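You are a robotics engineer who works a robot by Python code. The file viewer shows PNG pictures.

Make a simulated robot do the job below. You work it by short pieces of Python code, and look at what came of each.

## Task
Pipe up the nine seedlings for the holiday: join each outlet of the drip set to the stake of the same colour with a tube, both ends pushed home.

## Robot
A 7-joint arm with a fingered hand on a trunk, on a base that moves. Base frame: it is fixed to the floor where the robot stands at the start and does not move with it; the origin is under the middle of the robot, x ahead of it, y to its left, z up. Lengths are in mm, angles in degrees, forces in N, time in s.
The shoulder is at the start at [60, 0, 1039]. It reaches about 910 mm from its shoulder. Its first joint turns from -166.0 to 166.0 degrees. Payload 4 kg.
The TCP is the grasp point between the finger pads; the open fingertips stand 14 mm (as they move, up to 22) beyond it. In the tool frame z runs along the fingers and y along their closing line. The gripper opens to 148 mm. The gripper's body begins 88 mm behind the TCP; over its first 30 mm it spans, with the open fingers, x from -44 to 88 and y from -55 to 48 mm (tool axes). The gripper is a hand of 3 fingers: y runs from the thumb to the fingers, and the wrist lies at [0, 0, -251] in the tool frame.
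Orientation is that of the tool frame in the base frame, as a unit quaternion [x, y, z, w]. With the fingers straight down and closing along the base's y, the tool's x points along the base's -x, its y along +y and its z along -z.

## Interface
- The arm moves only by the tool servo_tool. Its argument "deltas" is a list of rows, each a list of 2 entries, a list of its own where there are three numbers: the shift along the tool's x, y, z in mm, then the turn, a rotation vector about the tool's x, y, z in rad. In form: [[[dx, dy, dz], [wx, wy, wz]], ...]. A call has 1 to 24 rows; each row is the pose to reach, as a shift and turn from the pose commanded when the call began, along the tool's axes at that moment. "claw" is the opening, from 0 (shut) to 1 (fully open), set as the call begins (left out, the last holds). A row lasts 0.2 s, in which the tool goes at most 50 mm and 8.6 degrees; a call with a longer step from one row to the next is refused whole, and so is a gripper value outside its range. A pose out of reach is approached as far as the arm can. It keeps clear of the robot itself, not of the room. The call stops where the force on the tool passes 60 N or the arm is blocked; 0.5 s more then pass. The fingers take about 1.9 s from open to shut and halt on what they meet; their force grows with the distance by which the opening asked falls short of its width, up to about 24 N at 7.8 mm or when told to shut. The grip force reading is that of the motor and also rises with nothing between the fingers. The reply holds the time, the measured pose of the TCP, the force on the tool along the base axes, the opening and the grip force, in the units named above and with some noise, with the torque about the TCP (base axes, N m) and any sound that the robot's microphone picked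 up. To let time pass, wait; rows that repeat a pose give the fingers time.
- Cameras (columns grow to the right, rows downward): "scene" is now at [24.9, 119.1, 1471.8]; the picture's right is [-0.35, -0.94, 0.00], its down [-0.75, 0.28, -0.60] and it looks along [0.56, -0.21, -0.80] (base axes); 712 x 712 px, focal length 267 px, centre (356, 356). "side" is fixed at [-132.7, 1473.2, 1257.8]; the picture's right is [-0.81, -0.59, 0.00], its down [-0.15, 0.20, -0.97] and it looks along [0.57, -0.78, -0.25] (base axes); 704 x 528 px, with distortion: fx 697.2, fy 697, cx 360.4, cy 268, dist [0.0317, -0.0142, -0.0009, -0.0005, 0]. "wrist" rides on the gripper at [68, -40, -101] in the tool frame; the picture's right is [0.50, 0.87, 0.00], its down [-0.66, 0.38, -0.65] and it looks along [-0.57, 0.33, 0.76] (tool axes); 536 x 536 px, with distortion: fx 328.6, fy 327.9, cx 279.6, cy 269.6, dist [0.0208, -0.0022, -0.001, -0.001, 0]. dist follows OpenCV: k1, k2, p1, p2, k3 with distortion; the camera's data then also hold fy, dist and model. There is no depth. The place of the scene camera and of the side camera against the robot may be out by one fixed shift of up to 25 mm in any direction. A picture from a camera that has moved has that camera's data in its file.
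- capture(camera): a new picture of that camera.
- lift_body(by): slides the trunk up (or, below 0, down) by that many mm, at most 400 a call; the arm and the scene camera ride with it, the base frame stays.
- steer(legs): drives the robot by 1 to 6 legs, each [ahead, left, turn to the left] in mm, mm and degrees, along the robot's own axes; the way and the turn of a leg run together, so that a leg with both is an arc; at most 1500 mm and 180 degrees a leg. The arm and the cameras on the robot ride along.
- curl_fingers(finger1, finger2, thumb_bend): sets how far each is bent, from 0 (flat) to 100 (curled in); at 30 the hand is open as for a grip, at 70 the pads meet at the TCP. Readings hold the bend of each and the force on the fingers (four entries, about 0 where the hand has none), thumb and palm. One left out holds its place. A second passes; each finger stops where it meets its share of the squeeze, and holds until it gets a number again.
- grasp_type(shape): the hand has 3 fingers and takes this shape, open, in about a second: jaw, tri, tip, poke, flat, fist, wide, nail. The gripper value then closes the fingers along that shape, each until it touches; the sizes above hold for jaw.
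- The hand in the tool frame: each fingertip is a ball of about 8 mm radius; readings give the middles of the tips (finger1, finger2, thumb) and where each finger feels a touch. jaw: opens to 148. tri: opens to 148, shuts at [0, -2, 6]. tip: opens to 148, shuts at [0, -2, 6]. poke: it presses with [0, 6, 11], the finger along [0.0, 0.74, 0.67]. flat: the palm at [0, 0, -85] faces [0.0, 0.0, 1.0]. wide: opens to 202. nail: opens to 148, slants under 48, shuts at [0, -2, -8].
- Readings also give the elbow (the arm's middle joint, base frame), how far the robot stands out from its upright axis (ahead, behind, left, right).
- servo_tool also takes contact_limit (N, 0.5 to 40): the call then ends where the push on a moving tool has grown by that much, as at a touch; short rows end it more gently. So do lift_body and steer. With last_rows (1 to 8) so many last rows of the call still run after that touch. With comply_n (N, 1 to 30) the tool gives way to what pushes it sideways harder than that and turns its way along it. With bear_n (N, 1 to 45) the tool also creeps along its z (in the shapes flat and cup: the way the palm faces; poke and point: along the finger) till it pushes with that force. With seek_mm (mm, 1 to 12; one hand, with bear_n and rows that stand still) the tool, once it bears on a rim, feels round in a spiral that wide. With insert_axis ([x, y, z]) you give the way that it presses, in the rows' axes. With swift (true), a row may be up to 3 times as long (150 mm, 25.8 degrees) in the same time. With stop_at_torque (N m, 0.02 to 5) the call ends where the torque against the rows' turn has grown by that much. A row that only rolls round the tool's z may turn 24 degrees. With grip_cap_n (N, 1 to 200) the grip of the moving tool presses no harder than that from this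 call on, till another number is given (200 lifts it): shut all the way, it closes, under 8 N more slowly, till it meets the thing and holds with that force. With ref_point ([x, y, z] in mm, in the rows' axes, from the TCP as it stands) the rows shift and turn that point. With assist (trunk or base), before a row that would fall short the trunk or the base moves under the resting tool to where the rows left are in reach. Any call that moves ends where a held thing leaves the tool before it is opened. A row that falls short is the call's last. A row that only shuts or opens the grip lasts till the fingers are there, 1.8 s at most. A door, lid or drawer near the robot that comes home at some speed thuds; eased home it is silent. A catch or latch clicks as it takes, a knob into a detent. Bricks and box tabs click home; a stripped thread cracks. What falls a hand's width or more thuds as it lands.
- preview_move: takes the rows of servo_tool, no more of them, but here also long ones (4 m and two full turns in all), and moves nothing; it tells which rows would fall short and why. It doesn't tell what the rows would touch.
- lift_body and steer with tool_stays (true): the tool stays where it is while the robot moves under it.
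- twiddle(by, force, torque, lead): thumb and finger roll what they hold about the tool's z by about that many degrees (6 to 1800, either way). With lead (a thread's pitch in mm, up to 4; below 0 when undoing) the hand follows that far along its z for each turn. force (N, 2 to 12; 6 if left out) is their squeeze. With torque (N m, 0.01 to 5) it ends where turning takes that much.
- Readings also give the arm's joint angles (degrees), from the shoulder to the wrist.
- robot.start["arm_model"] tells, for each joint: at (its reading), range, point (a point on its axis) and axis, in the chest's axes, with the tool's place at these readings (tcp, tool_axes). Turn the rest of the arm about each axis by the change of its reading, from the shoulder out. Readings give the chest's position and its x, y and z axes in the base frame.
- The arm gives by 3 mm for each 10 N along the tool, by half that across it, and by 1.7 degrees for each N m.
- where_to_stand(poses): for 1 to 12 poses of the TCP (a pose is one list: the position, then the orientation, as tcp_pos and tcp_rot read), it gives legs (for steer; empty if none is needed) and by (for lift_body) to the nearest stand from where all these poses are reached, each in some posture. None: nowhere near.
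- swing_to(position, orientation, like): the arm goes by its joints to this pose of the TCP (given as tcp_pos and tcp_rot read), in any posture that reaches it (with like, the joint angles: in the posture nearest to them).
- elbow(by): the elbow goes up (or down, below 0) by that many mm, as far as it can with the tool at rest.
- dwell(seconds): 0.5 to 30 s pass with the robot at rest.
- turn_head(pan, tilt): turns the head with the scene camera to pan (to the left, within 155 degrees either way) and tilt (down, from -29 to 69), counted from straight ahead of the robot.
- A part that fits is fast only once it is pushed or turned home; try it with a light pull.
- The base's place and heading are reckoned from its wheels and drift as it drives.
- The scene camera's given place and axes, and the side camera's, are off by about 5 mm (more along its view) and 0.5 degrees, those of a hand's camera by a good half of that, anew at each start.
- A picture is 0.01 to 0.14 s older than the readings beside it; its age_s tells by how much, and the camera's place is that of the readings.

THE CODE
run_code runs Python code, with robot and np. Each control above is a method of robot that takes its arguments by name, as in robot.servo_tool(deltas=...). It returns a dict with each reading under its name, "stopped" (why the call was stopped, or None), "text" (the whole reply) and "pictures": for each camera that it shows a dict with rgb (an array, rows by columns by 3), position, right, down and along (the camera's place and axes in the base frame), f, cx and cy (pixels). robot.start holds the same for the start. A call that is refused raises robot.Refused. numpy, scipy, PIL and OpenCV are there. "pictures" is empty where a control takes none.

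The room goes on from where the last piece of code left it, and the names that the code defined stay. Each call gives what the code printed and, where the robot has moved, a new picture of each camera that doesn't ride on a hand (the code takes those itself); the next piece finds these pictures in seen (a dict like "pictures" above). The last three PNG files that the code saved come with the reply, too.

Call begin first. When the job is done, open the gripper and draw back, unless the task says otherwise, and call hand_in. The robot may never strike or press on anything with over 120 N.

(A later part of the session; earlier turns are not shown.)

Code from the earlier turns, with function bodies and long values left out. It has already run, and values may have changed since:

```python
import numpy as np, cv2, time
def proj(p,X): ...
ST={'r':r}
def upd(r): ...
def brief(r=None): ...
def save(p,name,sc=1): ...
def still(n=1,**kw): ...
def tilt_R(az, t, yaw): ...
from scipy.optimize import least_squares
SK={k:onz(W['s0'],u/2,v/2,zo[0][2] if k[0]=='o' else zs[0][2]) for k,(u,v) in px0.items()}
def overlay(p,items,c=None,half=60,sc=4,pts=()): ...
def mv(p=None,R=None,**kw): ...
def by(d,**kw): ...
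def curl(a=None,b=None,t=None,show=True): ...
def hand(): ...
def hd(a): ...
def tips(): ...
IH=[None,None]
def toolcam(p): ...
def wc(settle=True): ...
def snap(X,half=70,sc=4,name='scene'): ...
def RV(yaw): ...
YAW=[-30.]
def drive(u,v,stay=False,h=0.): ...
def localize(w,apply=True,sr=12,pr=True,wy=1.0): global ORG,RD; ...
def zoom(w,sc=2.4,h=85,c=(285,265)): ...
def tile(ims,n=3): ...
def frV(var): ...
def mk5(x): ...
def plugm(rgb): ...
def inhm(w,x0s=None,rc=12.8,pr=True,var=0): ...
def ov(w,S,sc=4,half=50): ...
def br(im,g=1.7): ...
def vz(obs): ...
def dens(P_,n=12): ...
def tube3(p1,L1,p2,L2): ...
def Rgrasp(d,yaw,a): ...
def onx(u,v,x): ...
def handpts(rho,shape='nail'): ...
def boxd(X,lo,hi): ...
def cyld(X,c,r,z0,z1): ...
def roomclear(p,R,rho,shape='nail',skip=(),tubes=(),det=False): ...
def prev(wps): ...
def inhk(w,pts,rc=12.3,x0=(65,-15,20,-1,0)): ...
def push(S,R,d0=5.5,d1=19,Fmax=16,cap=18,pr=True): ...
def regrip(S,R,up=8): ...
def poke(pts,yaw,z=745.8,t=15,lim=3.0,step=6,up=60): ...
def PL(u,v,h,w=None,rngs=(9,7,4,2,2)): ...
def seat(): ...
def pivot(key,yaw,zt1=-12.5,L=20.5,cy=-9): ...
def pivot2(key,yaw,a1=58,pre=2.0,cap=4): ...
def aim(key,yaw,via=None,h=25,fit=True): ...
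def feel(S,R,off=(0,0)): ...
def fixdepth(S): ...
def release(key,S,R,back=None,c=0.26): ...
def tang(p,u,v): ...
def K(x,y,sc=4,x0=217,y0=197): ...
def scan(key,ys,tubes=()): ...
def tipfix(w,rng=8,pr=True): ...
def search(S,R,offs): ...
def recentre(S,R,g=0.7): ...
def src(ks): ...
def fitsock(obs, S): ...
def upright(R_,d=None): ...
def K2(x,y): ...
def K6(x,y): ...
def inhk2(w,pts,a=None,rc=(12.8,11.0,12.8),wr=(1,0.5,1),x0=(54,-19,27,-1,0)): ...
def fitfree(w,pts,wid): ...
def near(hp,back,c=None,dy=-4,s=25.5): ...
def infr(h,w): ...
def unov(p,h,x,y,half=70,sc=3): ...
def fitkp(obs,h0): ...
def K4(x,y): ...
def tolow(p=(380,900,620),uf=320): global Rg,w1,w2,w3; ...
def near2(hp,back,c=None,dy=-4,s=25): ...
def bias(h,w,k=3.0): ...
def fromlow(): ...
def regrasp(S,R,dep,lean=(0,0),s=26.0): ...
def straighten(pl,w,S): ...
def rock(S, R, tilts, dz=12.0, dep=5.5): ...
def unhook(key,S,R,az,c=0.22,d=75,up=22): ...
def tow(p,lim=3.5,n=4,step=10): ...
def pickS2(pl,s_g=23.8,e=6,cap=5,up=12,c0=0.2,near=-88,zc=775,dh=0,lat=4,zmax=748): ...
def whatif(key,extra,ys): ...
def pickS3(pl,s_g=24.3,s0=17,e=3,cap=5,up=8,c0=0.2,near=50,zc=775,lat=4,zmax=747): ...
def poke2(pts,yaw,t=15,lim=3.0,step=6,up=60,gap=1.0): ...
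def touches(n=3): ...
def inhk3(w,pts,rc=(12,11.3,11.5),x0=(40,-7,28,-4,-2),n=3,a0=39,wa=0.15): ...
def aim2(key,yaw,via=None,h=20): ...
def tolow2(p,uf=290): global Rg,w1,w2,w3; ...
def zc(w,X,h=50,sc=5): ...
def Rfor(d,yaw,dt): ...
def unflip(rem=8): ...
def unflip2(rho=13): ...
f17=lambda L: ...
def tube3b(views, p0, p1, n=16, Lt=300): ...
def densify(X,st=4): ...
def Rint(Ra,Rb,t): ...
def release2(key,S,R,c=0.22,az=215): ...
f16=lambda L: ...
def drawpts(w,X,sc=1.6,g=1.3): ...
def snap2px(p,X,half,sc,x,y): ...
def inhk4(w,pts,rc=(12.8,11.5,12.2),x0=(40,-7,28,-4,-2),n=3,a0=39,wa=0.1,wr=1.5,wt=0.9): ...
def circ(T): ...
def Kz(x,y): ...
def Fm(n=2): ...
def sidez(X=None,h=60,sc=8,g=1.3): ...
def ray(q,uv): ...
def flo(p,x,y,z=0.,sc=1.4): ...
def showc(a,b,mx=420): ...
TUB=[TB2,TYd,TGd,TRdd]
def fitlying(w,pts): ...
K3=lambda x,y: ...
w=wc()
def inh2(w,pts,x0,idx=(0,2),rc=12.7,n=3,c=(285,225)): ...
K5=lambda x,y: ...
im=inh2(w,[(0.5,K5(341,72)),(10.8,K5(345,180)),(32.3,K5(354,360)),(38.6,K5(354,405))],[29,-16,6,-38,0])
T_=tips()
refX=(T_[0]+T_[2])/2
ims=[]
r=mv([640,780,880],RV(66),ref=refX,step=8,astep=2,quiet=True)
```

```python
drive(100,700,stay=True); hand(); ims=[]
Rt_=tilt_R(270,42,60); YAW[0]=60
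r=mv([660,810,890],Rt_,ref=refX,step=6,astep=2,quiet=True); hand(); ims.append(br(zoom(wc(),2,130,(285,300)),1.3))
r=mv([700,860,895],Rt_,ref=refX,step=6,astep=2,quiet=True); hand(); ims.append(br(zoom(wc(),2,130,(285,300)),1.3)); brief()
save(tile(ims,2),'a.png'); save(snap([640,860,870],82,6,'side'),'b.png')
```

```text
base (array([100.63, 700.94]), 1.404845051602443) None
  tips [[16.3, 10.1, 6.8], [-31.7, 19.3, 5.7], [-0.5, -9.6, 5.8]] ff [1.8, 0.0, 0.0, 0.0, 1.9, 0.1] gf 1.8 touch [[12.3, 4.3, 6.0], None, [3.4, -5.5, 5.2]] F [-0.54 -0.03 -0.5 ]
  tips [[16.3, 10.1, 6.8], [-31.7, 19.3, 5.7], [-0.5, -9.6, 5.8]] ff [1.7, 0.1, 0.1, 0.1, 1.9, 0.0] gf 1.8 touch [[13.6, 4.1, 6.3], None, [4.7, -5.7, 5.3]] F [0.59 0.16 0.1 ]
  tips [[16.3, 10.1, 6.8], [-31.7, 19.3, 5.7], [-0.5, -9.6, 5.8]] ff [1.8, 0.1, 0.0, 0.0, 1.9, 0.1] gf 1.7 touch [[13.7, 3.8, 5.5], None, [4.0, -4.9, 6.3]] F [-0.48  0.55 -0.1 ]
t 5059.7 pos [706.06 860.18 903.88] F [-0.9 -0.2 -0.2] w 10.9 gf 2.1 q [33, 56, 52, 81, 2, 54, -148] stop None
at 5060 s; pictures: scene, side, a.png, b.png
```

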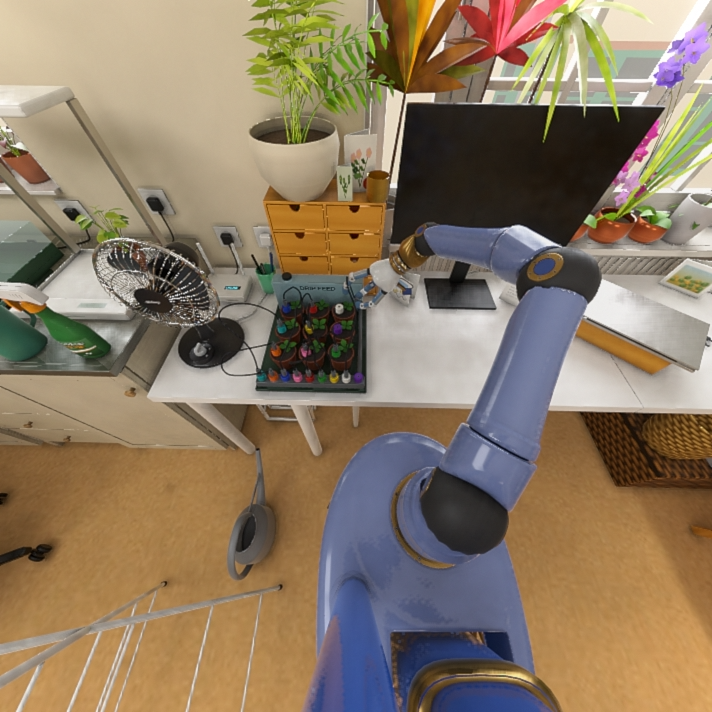

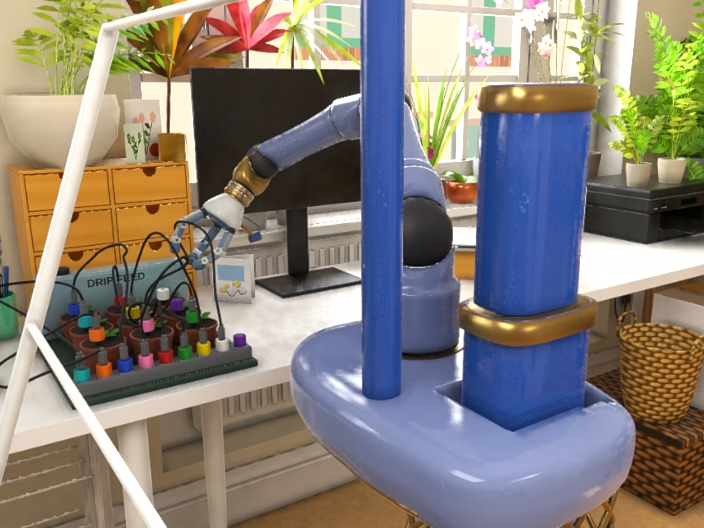

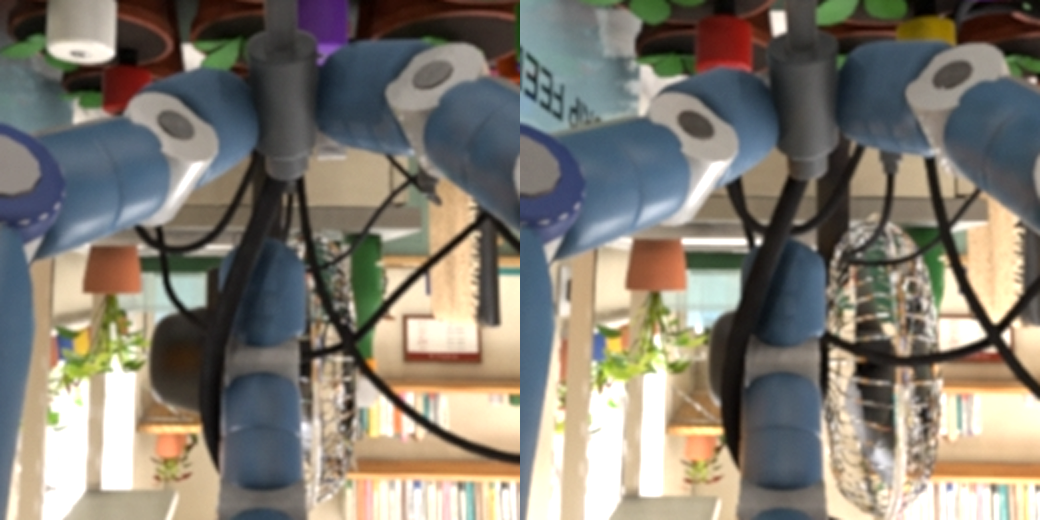

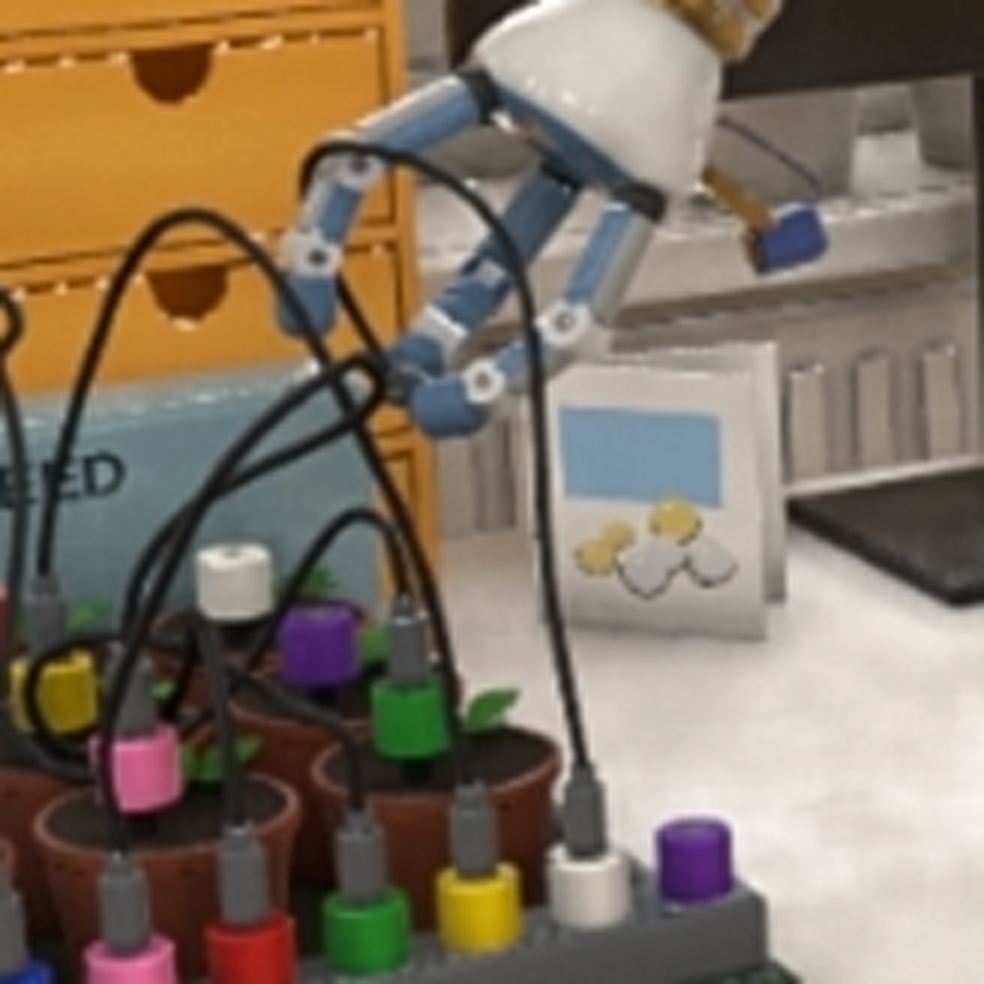

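```python
S=SK['s_white']; Rp=RV(60); refP=np.array([-8.6,11.4,11.3])
print(roomclear(S-Rp@np.array([-8.6,11.4,1.0]),Rp,(19,37,10),shape='jaw',skip=('s_white',),tubes=TUB))
r=mv([715,885,890],Rp,ref=refX,step=5,astep=2,quiet=True); hand(); w=wc(); localize(w)
r=mv(S+[0,-6,22],Rp,ref=refP,step=5,contact_limit=3,quiet=True); hand(); w=wc(); localize(w); brief()
save(br(w['rgb'],1.3),'a.png',1.5); save(snap([660,890,870],82,6,'side'),'b.png')
```

```text
(12.4, 'tank', 34)
  tips [[16.3, 10.1, 6.8], [-31.7, 19.3, 5.7], [-0.5, -9.6, 5.8]] ff [1.7, 0.0, 0.0, 0.0, 1.9, 0.0] gf 2.0 touch [[13.0, 4.1, 6.1], None, [4.4, -5.3, 5.7]] F [-0.08  0.18  0.7 ]
no holes
  tips [[16.3, 10.1, 6.8], [-31.7, 19.3, 5.7], [-0.5, -9.6, 5.8]] ff [1.8, 0.0, 0.0, 0.1, 2.0, 0.1] gf 1.8 touch [[13.9, 4.3, 6.2], None, [4.3, -4.7, 5.8]] F [-0.1  -0.49 -0.4 ]
no holes
t 5067.2 pos [736.39 901.14 872.78] F [-0.63 -0.07 -0.1 ] w 10.9 gf 1.7 q [-5, 56, 28, 56, -24, 73, -120] stop None
at 5067 s; pictures: scene, side, a.png, b.png
```

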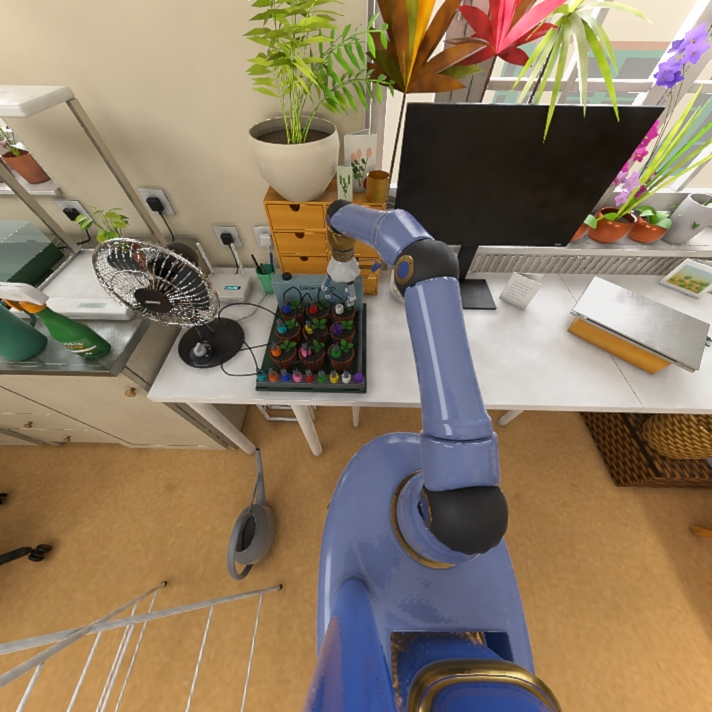

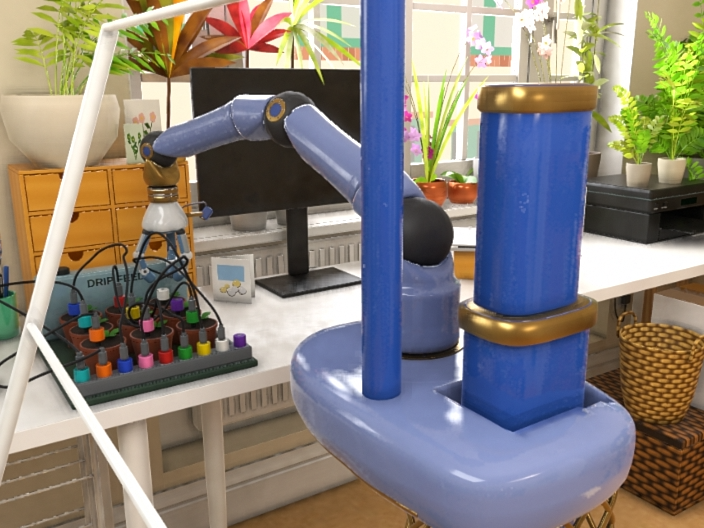

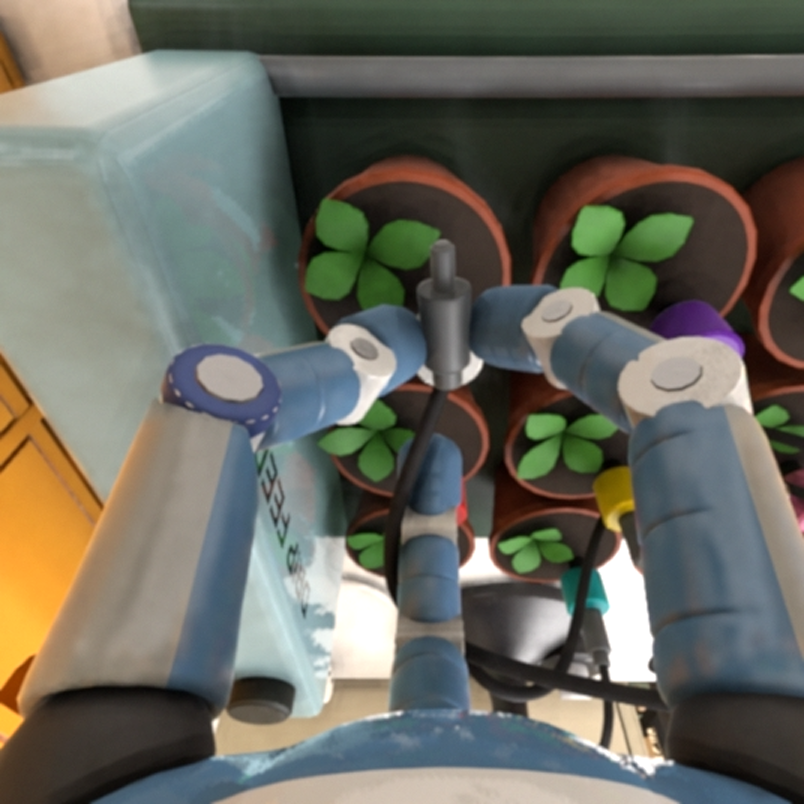

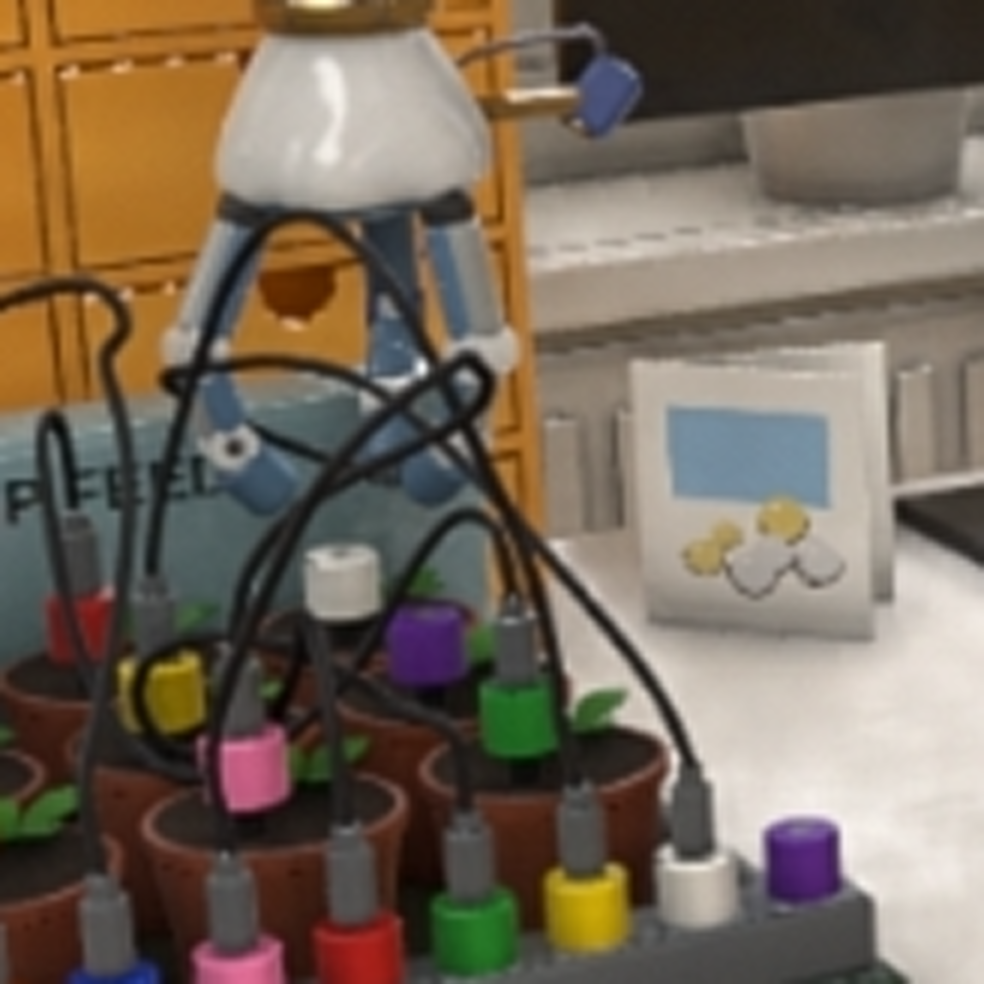

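```python
r=mv(S+[-18,-26,20],Rp,ref=refP,step=5,quiet=True); w=wc(); x=localize(w,sr=16); w=wc(); x=localize(w,apply=False); hand()
save(drawpts(w,[S,SK['s_purple']],sc=1.5),'a.png')
```

```text
loc n 1 shift [ 0.13 -1.7  -0.   -0.  ] res 0.0
loc n 1 shift [-0.14  0.04  0.   -0.  ] res 0.0
  tips [[16.3, 10.1, 6.8], [-31.7, 19.3, 5.7], [-0.5, -9.6, 5.8]] ff [1.8, 0.1, 0.0, 0.0, 1.9, 0.0] gf 1.6 touch [[12.9, 3.9, 6.3], None, [4.6, -5.4, 5.5]] F [-0.41 -0.3   0.9 ]
at 5070 s; pictures: scene, side, a.png
```

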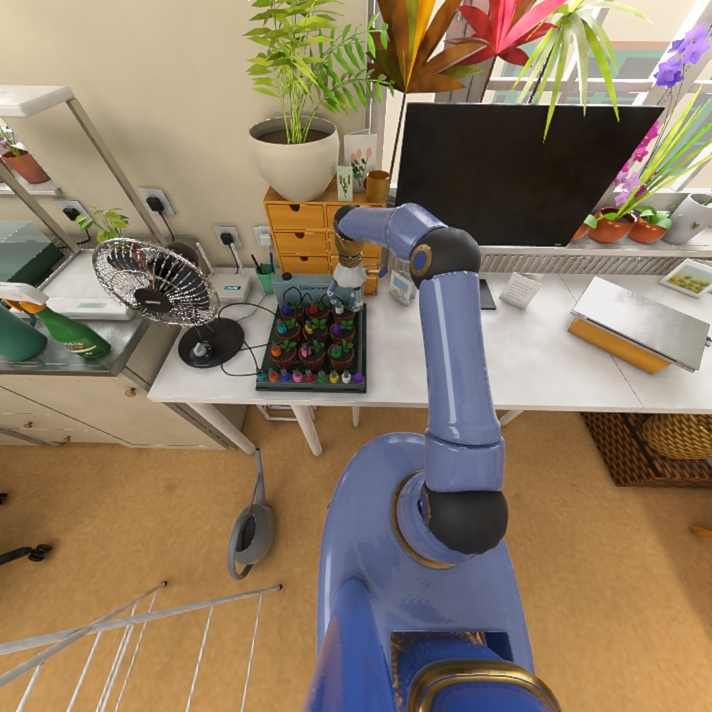

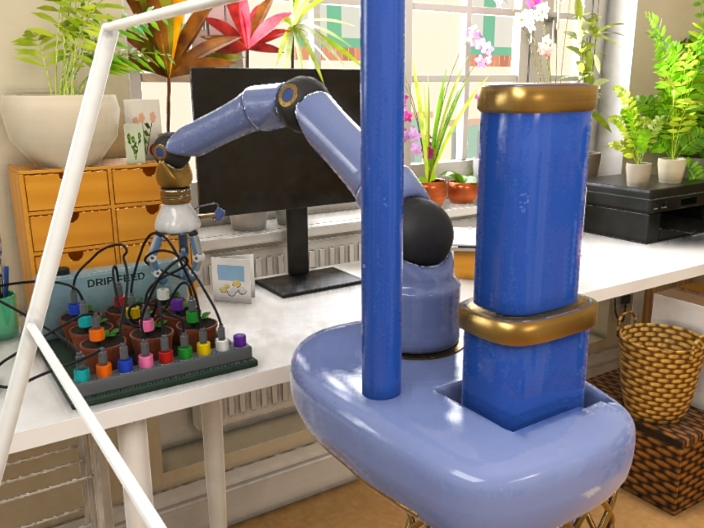

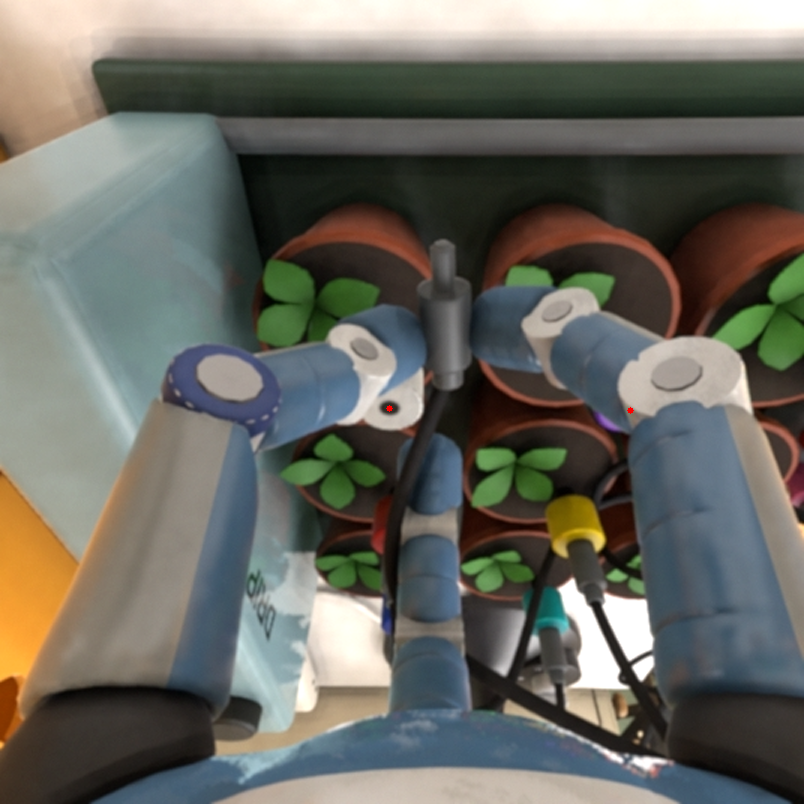

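```python
ims=[]
mv(S+[0,0,14],Rp,ref=refP,step=5,quiet=True); mv(S+[0,0,3],Rp,ref=refP,step=2,quiet=True); ims.append(br(zoom(wc(),3,75,(290,230)),1.4))
for zt in (10,8,6):
    r=mv(S,Rp,ref=[-8.6,11.4,zt],step=0.7,hold=1,quiet=True); hand(); ims.append(br(zoom(wc(),3,75,(290,230)),1.4))
    if r['stopped'] or ST['r']['finger forces'][0]<0.8: break
save(tile(ims,4),'a.png')
```

```text
tips [[16.3, 10.1, 6.8], [-31.7, 19.3, 5.7], [-0.5, -9.6, 5.8]] ff [1.8, 0.0, 0.0, 0.0, 1.7, 0.0] gf 1.8 touch [[13.2, 4.1, 5.6], None, [3.9, -4.8, 5.7]] F [ 0.13 -0.27  0.4 ]
  tips [[16.3, 10.1, 6.8], [-31.7, 19.3, 5.7], [-0.5, -9.6, 5.8]] ff [1.9, 0.0, 0.0, 0.0, 1.9, 0.1] gf 1.5 touch [[13.0, 3.9, 5.9], None, [4.0, -4.7, 5.7]] F [ 0.36 -0.05  0.8 ]
  tips [[16.3, 10.1, 6.8], [-31.7, 19.3, 5.7], [0.2, -9.2, 5.1]] ff [1.8, 0.0, 0.0, 0.0, 2.0, 0.1] gf 1.7 touch [[13.4, 5.4, 6.9], None, [3.5, -3.7, 4.5]] F [ 0.04 -0.31 -1.  ]
at 5079 s; pictures: scene, side, a.png
```

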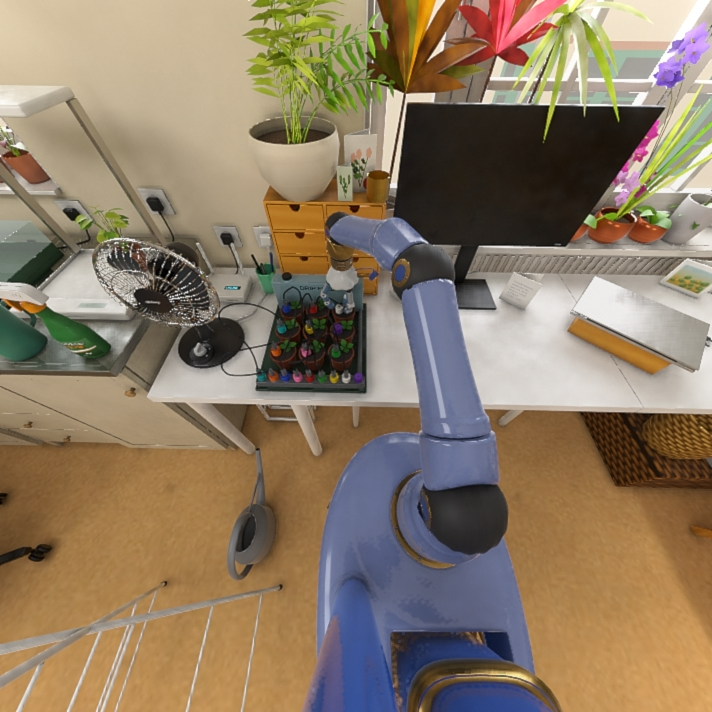

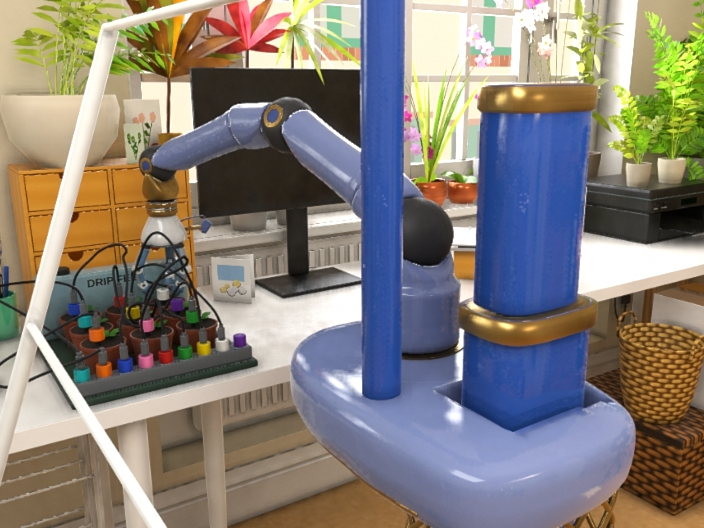

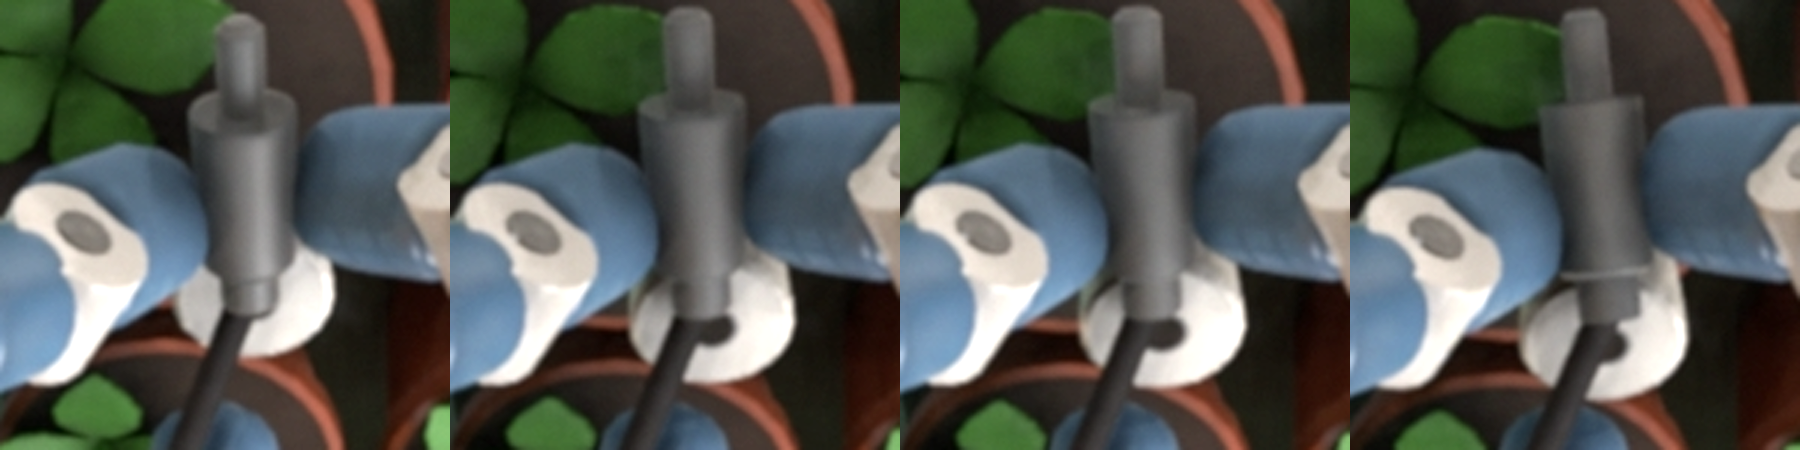

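```python
ims=[]
for zt in (4,2,0):
    r=mv(S,Rp,ref=[-8.6,11.4,zt],step=0.7,hold=1,quiet=True); hand(); ims.append(br(zoom(wc(),3,75,(290,235)),1.4))
    if r['stopped'] or ST['r']['finger forces'][0]<0.8: break
save(tile(ims,3),'a.png')
```

```text
tips [[16.3, 10.1, 6.8], [-31.7, 19.3, 5.7], [0.2, -9.2, 5.1]] ff [1.9, 0.0, 0.0, 0.0, 2.0, 0.0] gf 1.8 touch [[12.3, 5.6, 5.8], None, [4.3, -4.1, 5.2]] F [-0.27 -0.13  0.6 ]
  tips [[16.3, 10.1, 6.8], [-31.7, 19.3, 5.7], [0.2, -9.2, 5.1]] ff [1.8, 0.1, 0.0, 0.1, 2.2, 0.1] gf 2.0 touch [[13.3, 4.4, 5.7], None, [4.2, -4.2, 5.5]] F [ 0.25 -0.77  1.1 ]
  tips [[17.1, 10.0, 6.0], [-31.7, 19.3, 5.7], [0.2, -9.2, 5.1]] ff [1.4, 0.0, 0.0, 0.0, 2.1, 0.0] gf 2.0 touch [[12.5, 4.8, 7.2], None, [4.2, -4.0, 4.5]] F [ 0.19 -1.12  0.7 ]
at 5084 s; pictures: scene, side, a.png
```

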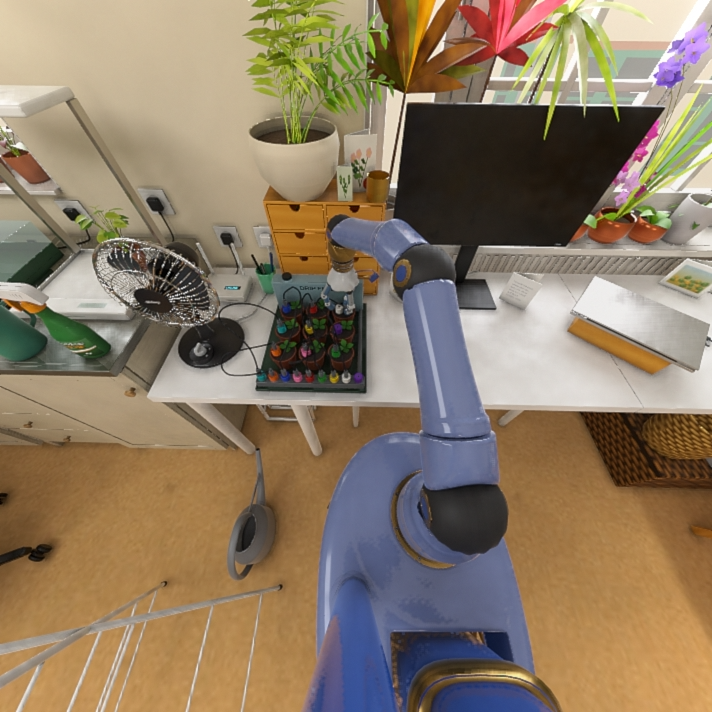

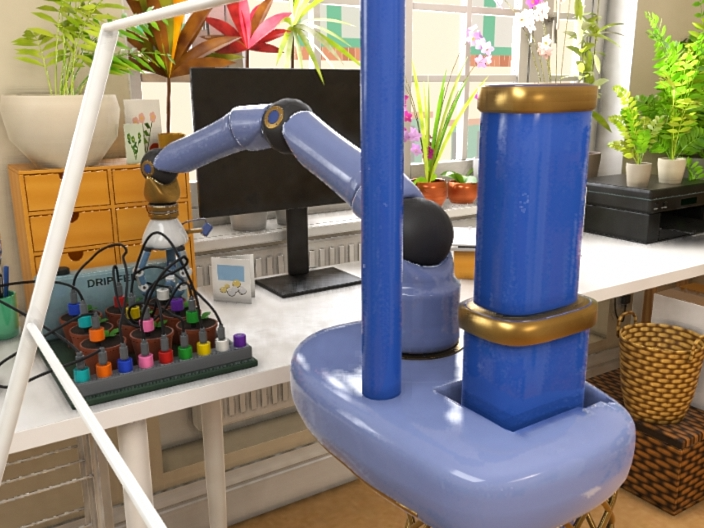

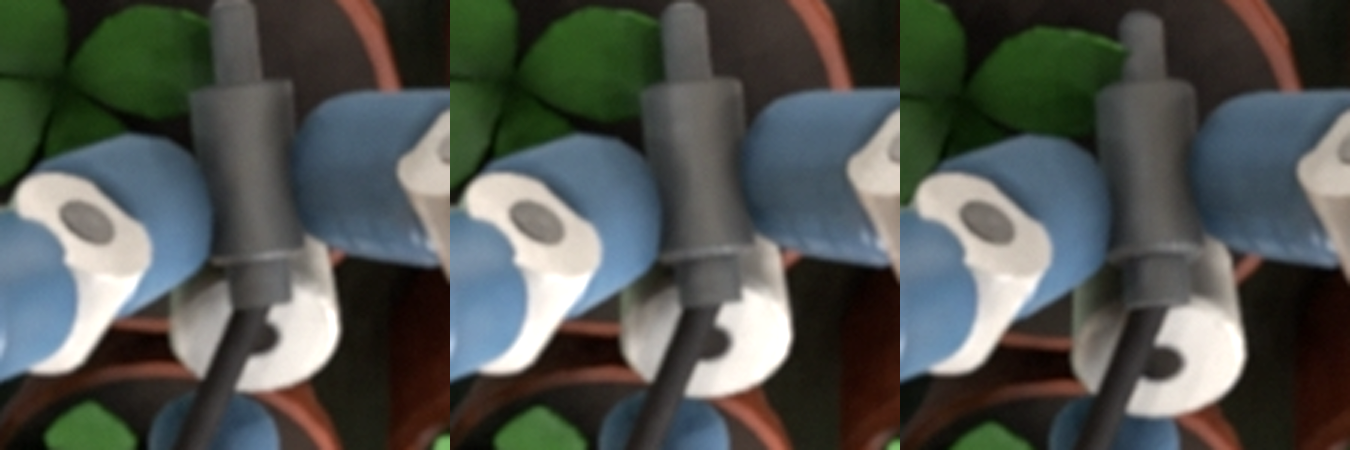

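```python
mv(S,Rp,ref=[-10,12.4,2],step=1,quiet=True)
r=mv(S+[0,-3,32],Rp,ref=[-10,12.4,2],step=4,quiet=True); hand(); w=wc()
save(br(zoom(w,4,75,(285,225)),1.6),'a.png'); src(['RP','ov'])
```

```text
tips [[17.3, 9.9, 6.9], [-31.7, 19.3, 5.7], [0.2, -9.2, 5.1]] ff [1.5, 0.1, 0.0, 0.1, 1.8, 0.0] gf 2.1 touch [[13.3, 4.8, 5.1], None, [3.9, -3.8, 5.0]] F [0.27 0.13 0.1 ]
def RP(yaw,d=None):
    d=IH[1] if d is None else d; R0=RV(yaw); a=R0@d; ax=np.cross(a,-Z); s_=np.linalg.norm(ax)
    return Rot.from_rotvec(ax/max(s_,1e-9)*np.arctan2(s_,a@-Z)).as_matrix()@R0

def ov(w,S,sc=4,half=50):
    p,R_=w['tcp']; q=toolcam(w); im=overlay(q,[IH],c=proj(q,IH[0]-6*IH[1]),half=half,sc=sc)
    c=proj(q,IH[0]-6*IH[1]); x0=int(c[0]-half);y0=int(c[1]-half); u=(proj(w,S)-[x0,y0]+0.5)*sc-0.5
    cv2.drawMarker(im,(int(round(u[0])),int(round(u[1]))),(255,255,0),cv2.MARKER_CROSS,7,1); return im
at 5088 s; pictures: scene, side, a.png
```

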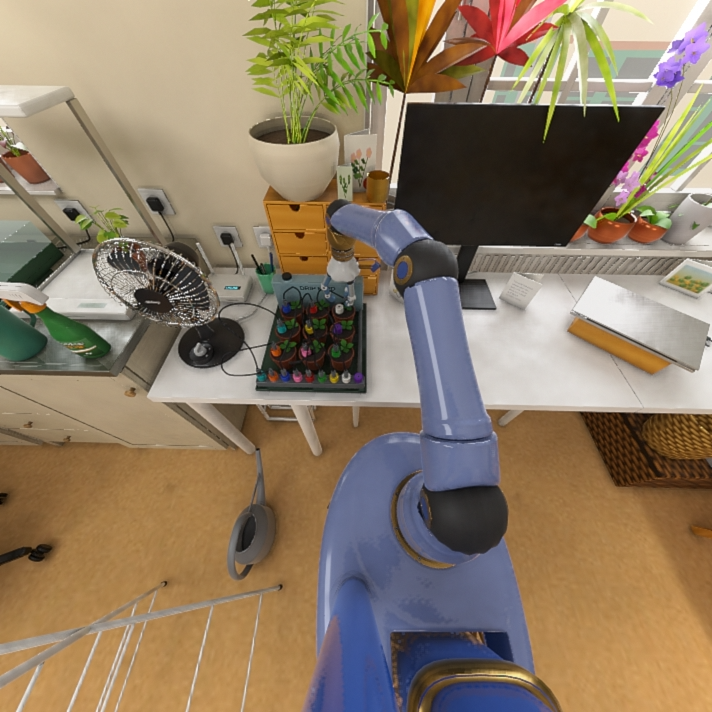

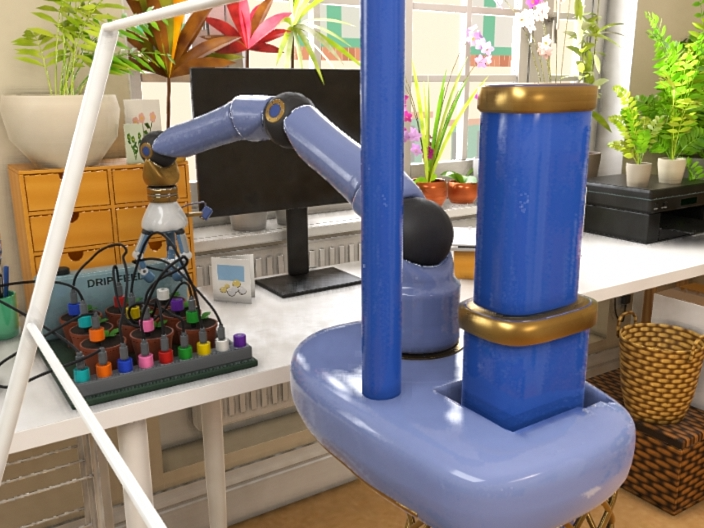

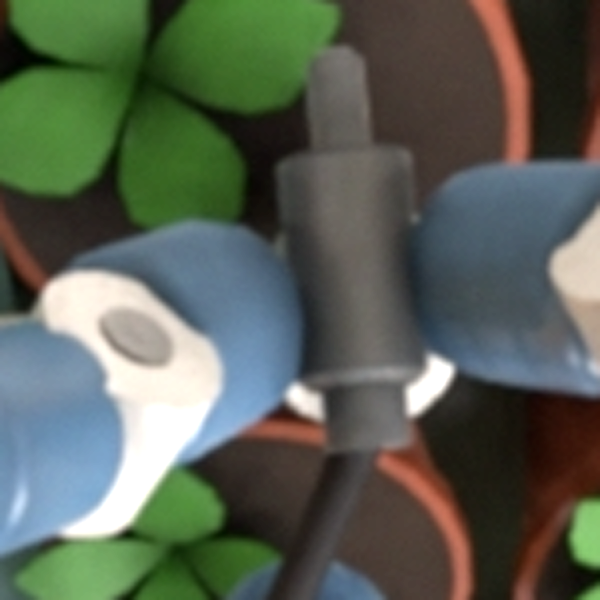

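```python
ims=[]
for b_ in (61,65,68,70):
    r=curl(b=b_); ims.append(br(zoom(wc(),3,75,(290,235)),1.4))
    if ST['r']['finger forces'][1]>1.0 or ST['r']['finger forces'][0]<0.8: break
print(ST['r']['bend']); save(tile(ims,4),'a.png')
```

```text
tips [[17.3, 9.9, 6.9], [-27.4, 16.1, 7.0], [0.0, -10.2, 6.6]] ff [1.3, 0.1, 0.1, 0.0, 1.4, 0.0] gf 1.5 touch [[13.0, 5.2, 7.2], None, [3.5, -4.1, 5.9]] F [ 0.04 -0.09 -0.8 ]
  tips [[16.2, 9.2, 6.5], [-16.0, 9.6, 5.9], [-0.4, -7.4, 7.1]] ff [1.5, 0.0, 0.1, 0.0, 1.5, 0.0] gf 1.8 touch [[13.6, 5.1, 7.2], None, [4.7, -4.2, 5.2]] F [0.2  0.76 0.1 ]
[64.0, 65.0, 68.0]
at 5091 s; pictures: scene, side, a.png
```

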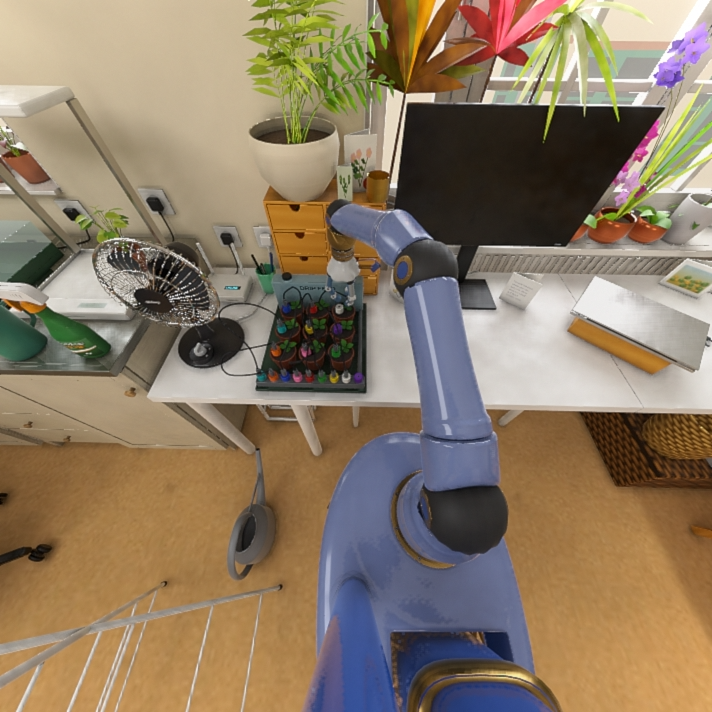

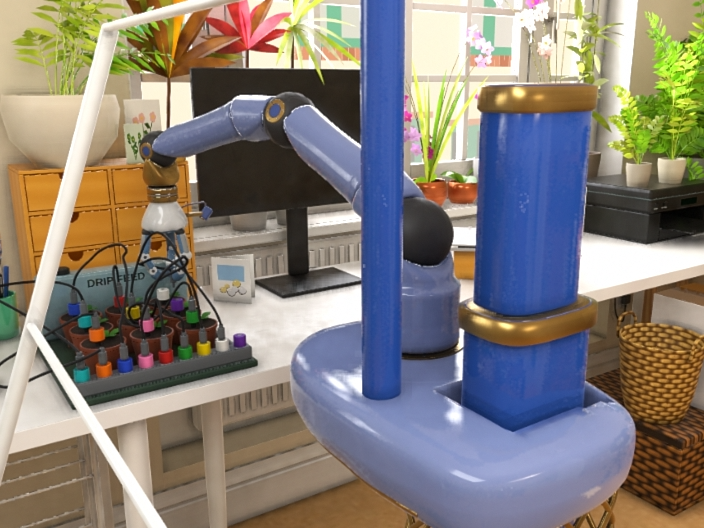

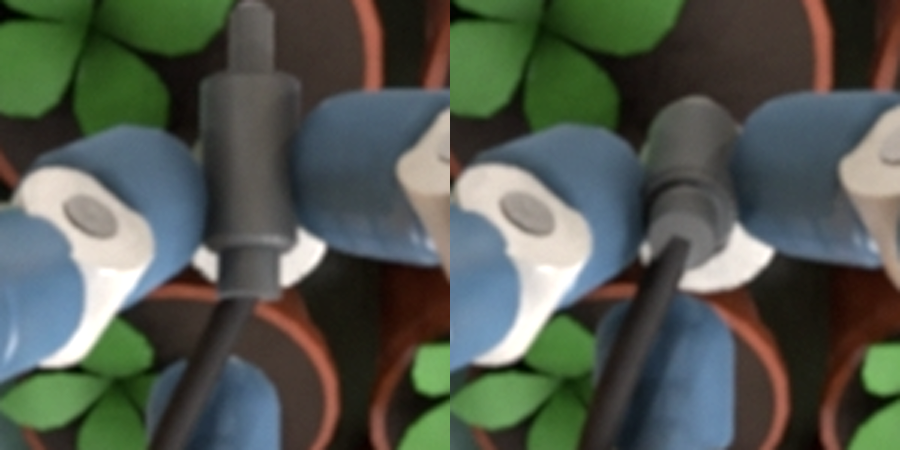

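```python
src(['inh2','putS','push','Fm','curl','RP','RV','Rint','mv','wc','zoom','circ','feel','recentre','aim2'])
print(brief(still()) if False else '')
```

```text
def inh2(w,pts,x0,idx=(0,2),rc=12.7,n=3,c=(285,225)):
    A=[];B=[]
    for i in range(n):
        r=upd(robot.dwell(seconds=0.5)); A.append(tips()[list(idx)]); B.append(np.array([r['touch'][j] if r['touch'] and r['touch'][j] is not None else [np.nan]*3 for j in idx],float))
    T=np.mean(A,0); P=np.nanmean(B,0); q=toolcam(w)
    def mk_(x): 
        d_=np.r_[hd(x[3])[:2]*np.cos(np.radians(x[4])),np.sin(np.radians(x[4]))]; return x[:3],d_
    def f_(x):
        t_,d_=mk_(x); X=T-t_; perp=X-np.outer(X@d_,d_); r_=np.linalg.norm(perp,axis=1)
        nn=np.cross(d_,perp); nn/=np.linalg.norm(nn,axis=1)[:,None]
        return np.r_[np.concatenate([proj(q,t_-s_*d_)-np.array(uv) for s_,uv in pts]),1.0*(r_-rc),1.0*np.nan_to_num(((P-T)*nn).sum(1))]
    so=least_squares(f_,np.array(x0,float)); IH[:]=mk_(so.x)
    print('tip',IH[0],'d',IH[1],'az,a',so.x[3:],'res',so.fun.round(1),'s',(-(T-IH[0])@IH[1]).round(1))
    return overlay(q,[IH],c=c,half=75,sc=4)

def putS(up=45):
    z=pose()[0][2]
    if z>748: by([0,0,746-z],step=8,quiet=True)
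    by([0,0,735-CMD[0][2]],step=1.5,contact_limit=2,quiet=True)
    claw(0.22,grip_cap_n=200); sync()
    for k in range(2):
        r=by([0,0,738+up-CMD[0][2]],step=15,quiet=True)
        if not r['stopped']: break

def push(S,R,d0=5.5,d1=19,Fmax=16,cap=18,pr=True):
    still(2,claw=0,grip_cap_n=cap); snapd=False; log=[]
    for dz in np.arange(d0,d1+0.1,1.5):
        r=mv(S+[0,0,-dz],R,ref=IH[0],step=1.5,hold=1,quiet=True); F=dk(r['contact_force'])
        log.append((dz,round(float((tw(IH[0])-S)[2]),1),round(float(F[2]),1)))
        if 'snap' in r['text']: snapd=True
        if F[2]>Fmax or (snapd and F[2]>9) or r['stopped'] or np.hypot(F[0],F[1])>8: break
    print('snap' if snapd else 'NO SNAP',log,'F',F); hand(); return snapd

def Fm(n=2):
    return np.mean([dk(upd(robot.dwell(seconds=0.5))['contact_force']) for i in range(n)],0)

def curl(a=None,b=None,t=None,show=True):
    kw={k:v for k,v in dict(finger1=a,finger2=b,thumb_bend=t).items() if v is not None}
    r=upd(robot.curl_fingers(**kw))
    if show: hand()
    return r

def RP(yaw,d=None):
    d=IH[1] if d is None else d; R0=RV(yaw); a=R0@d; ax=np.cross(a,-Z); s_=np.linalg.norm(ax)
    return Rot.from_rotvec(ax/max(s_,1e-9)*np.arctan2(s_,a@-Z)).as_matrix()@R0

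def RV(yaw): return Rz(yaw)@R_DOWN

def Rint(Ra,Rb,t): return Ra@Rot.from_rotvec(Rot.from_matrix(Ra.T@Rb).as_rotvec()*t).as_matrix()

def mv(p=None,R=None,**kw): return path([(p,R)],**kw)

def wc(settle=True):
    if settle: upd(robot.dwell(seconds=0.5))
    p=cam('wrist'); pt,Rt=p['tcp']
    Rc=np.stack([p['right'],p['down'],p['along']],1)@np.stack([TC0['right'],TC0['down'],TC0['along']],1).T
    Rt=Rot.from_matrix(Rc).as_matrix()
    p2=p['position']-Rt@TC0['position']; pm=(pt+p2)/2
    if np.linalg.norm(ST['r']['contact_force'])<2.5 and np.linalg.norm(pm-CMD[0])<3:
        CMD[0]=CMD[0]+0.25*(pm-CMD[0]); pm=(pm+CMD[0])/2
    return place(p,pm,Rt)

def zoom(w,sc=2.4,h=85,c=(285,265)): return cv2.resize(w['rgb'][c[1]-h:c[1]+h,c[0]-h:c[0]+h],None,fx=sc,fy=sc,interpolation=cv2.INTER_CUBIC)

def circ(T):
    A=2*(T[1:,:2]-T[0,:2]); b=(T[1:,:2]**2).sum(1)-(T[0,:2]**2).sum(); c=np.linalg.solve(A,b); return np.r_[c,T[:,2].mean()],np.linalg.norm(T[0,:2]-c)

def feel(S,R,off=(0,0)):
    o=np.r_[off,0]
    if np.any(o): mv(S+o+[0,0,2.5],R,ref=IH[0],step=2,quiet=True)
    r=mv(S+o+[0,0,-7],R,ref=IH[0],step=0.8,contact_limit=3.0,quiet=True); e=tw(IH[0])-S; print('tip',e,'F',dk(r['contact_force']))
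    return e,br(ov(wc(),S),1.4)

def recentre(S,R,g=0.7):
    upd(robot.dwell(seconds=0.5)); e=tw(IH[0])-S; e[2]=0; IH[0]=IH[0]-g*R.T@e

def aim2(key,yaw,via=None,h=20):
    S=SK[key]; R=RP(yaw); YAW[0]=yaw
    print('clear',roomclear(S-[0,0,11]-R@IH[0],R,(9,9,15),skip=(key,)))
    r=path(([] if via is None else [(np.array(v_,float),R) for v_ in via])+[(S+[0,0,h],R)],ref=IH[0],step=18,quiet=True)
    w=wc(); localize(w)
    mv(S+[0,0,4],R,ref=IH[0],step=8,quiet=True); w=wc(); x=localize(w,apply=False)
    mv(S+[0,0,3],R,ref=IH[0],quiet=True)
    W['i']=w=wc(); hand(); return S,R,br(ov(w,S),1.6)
at 5091 s; pictures: none, as the robot has not moved
```

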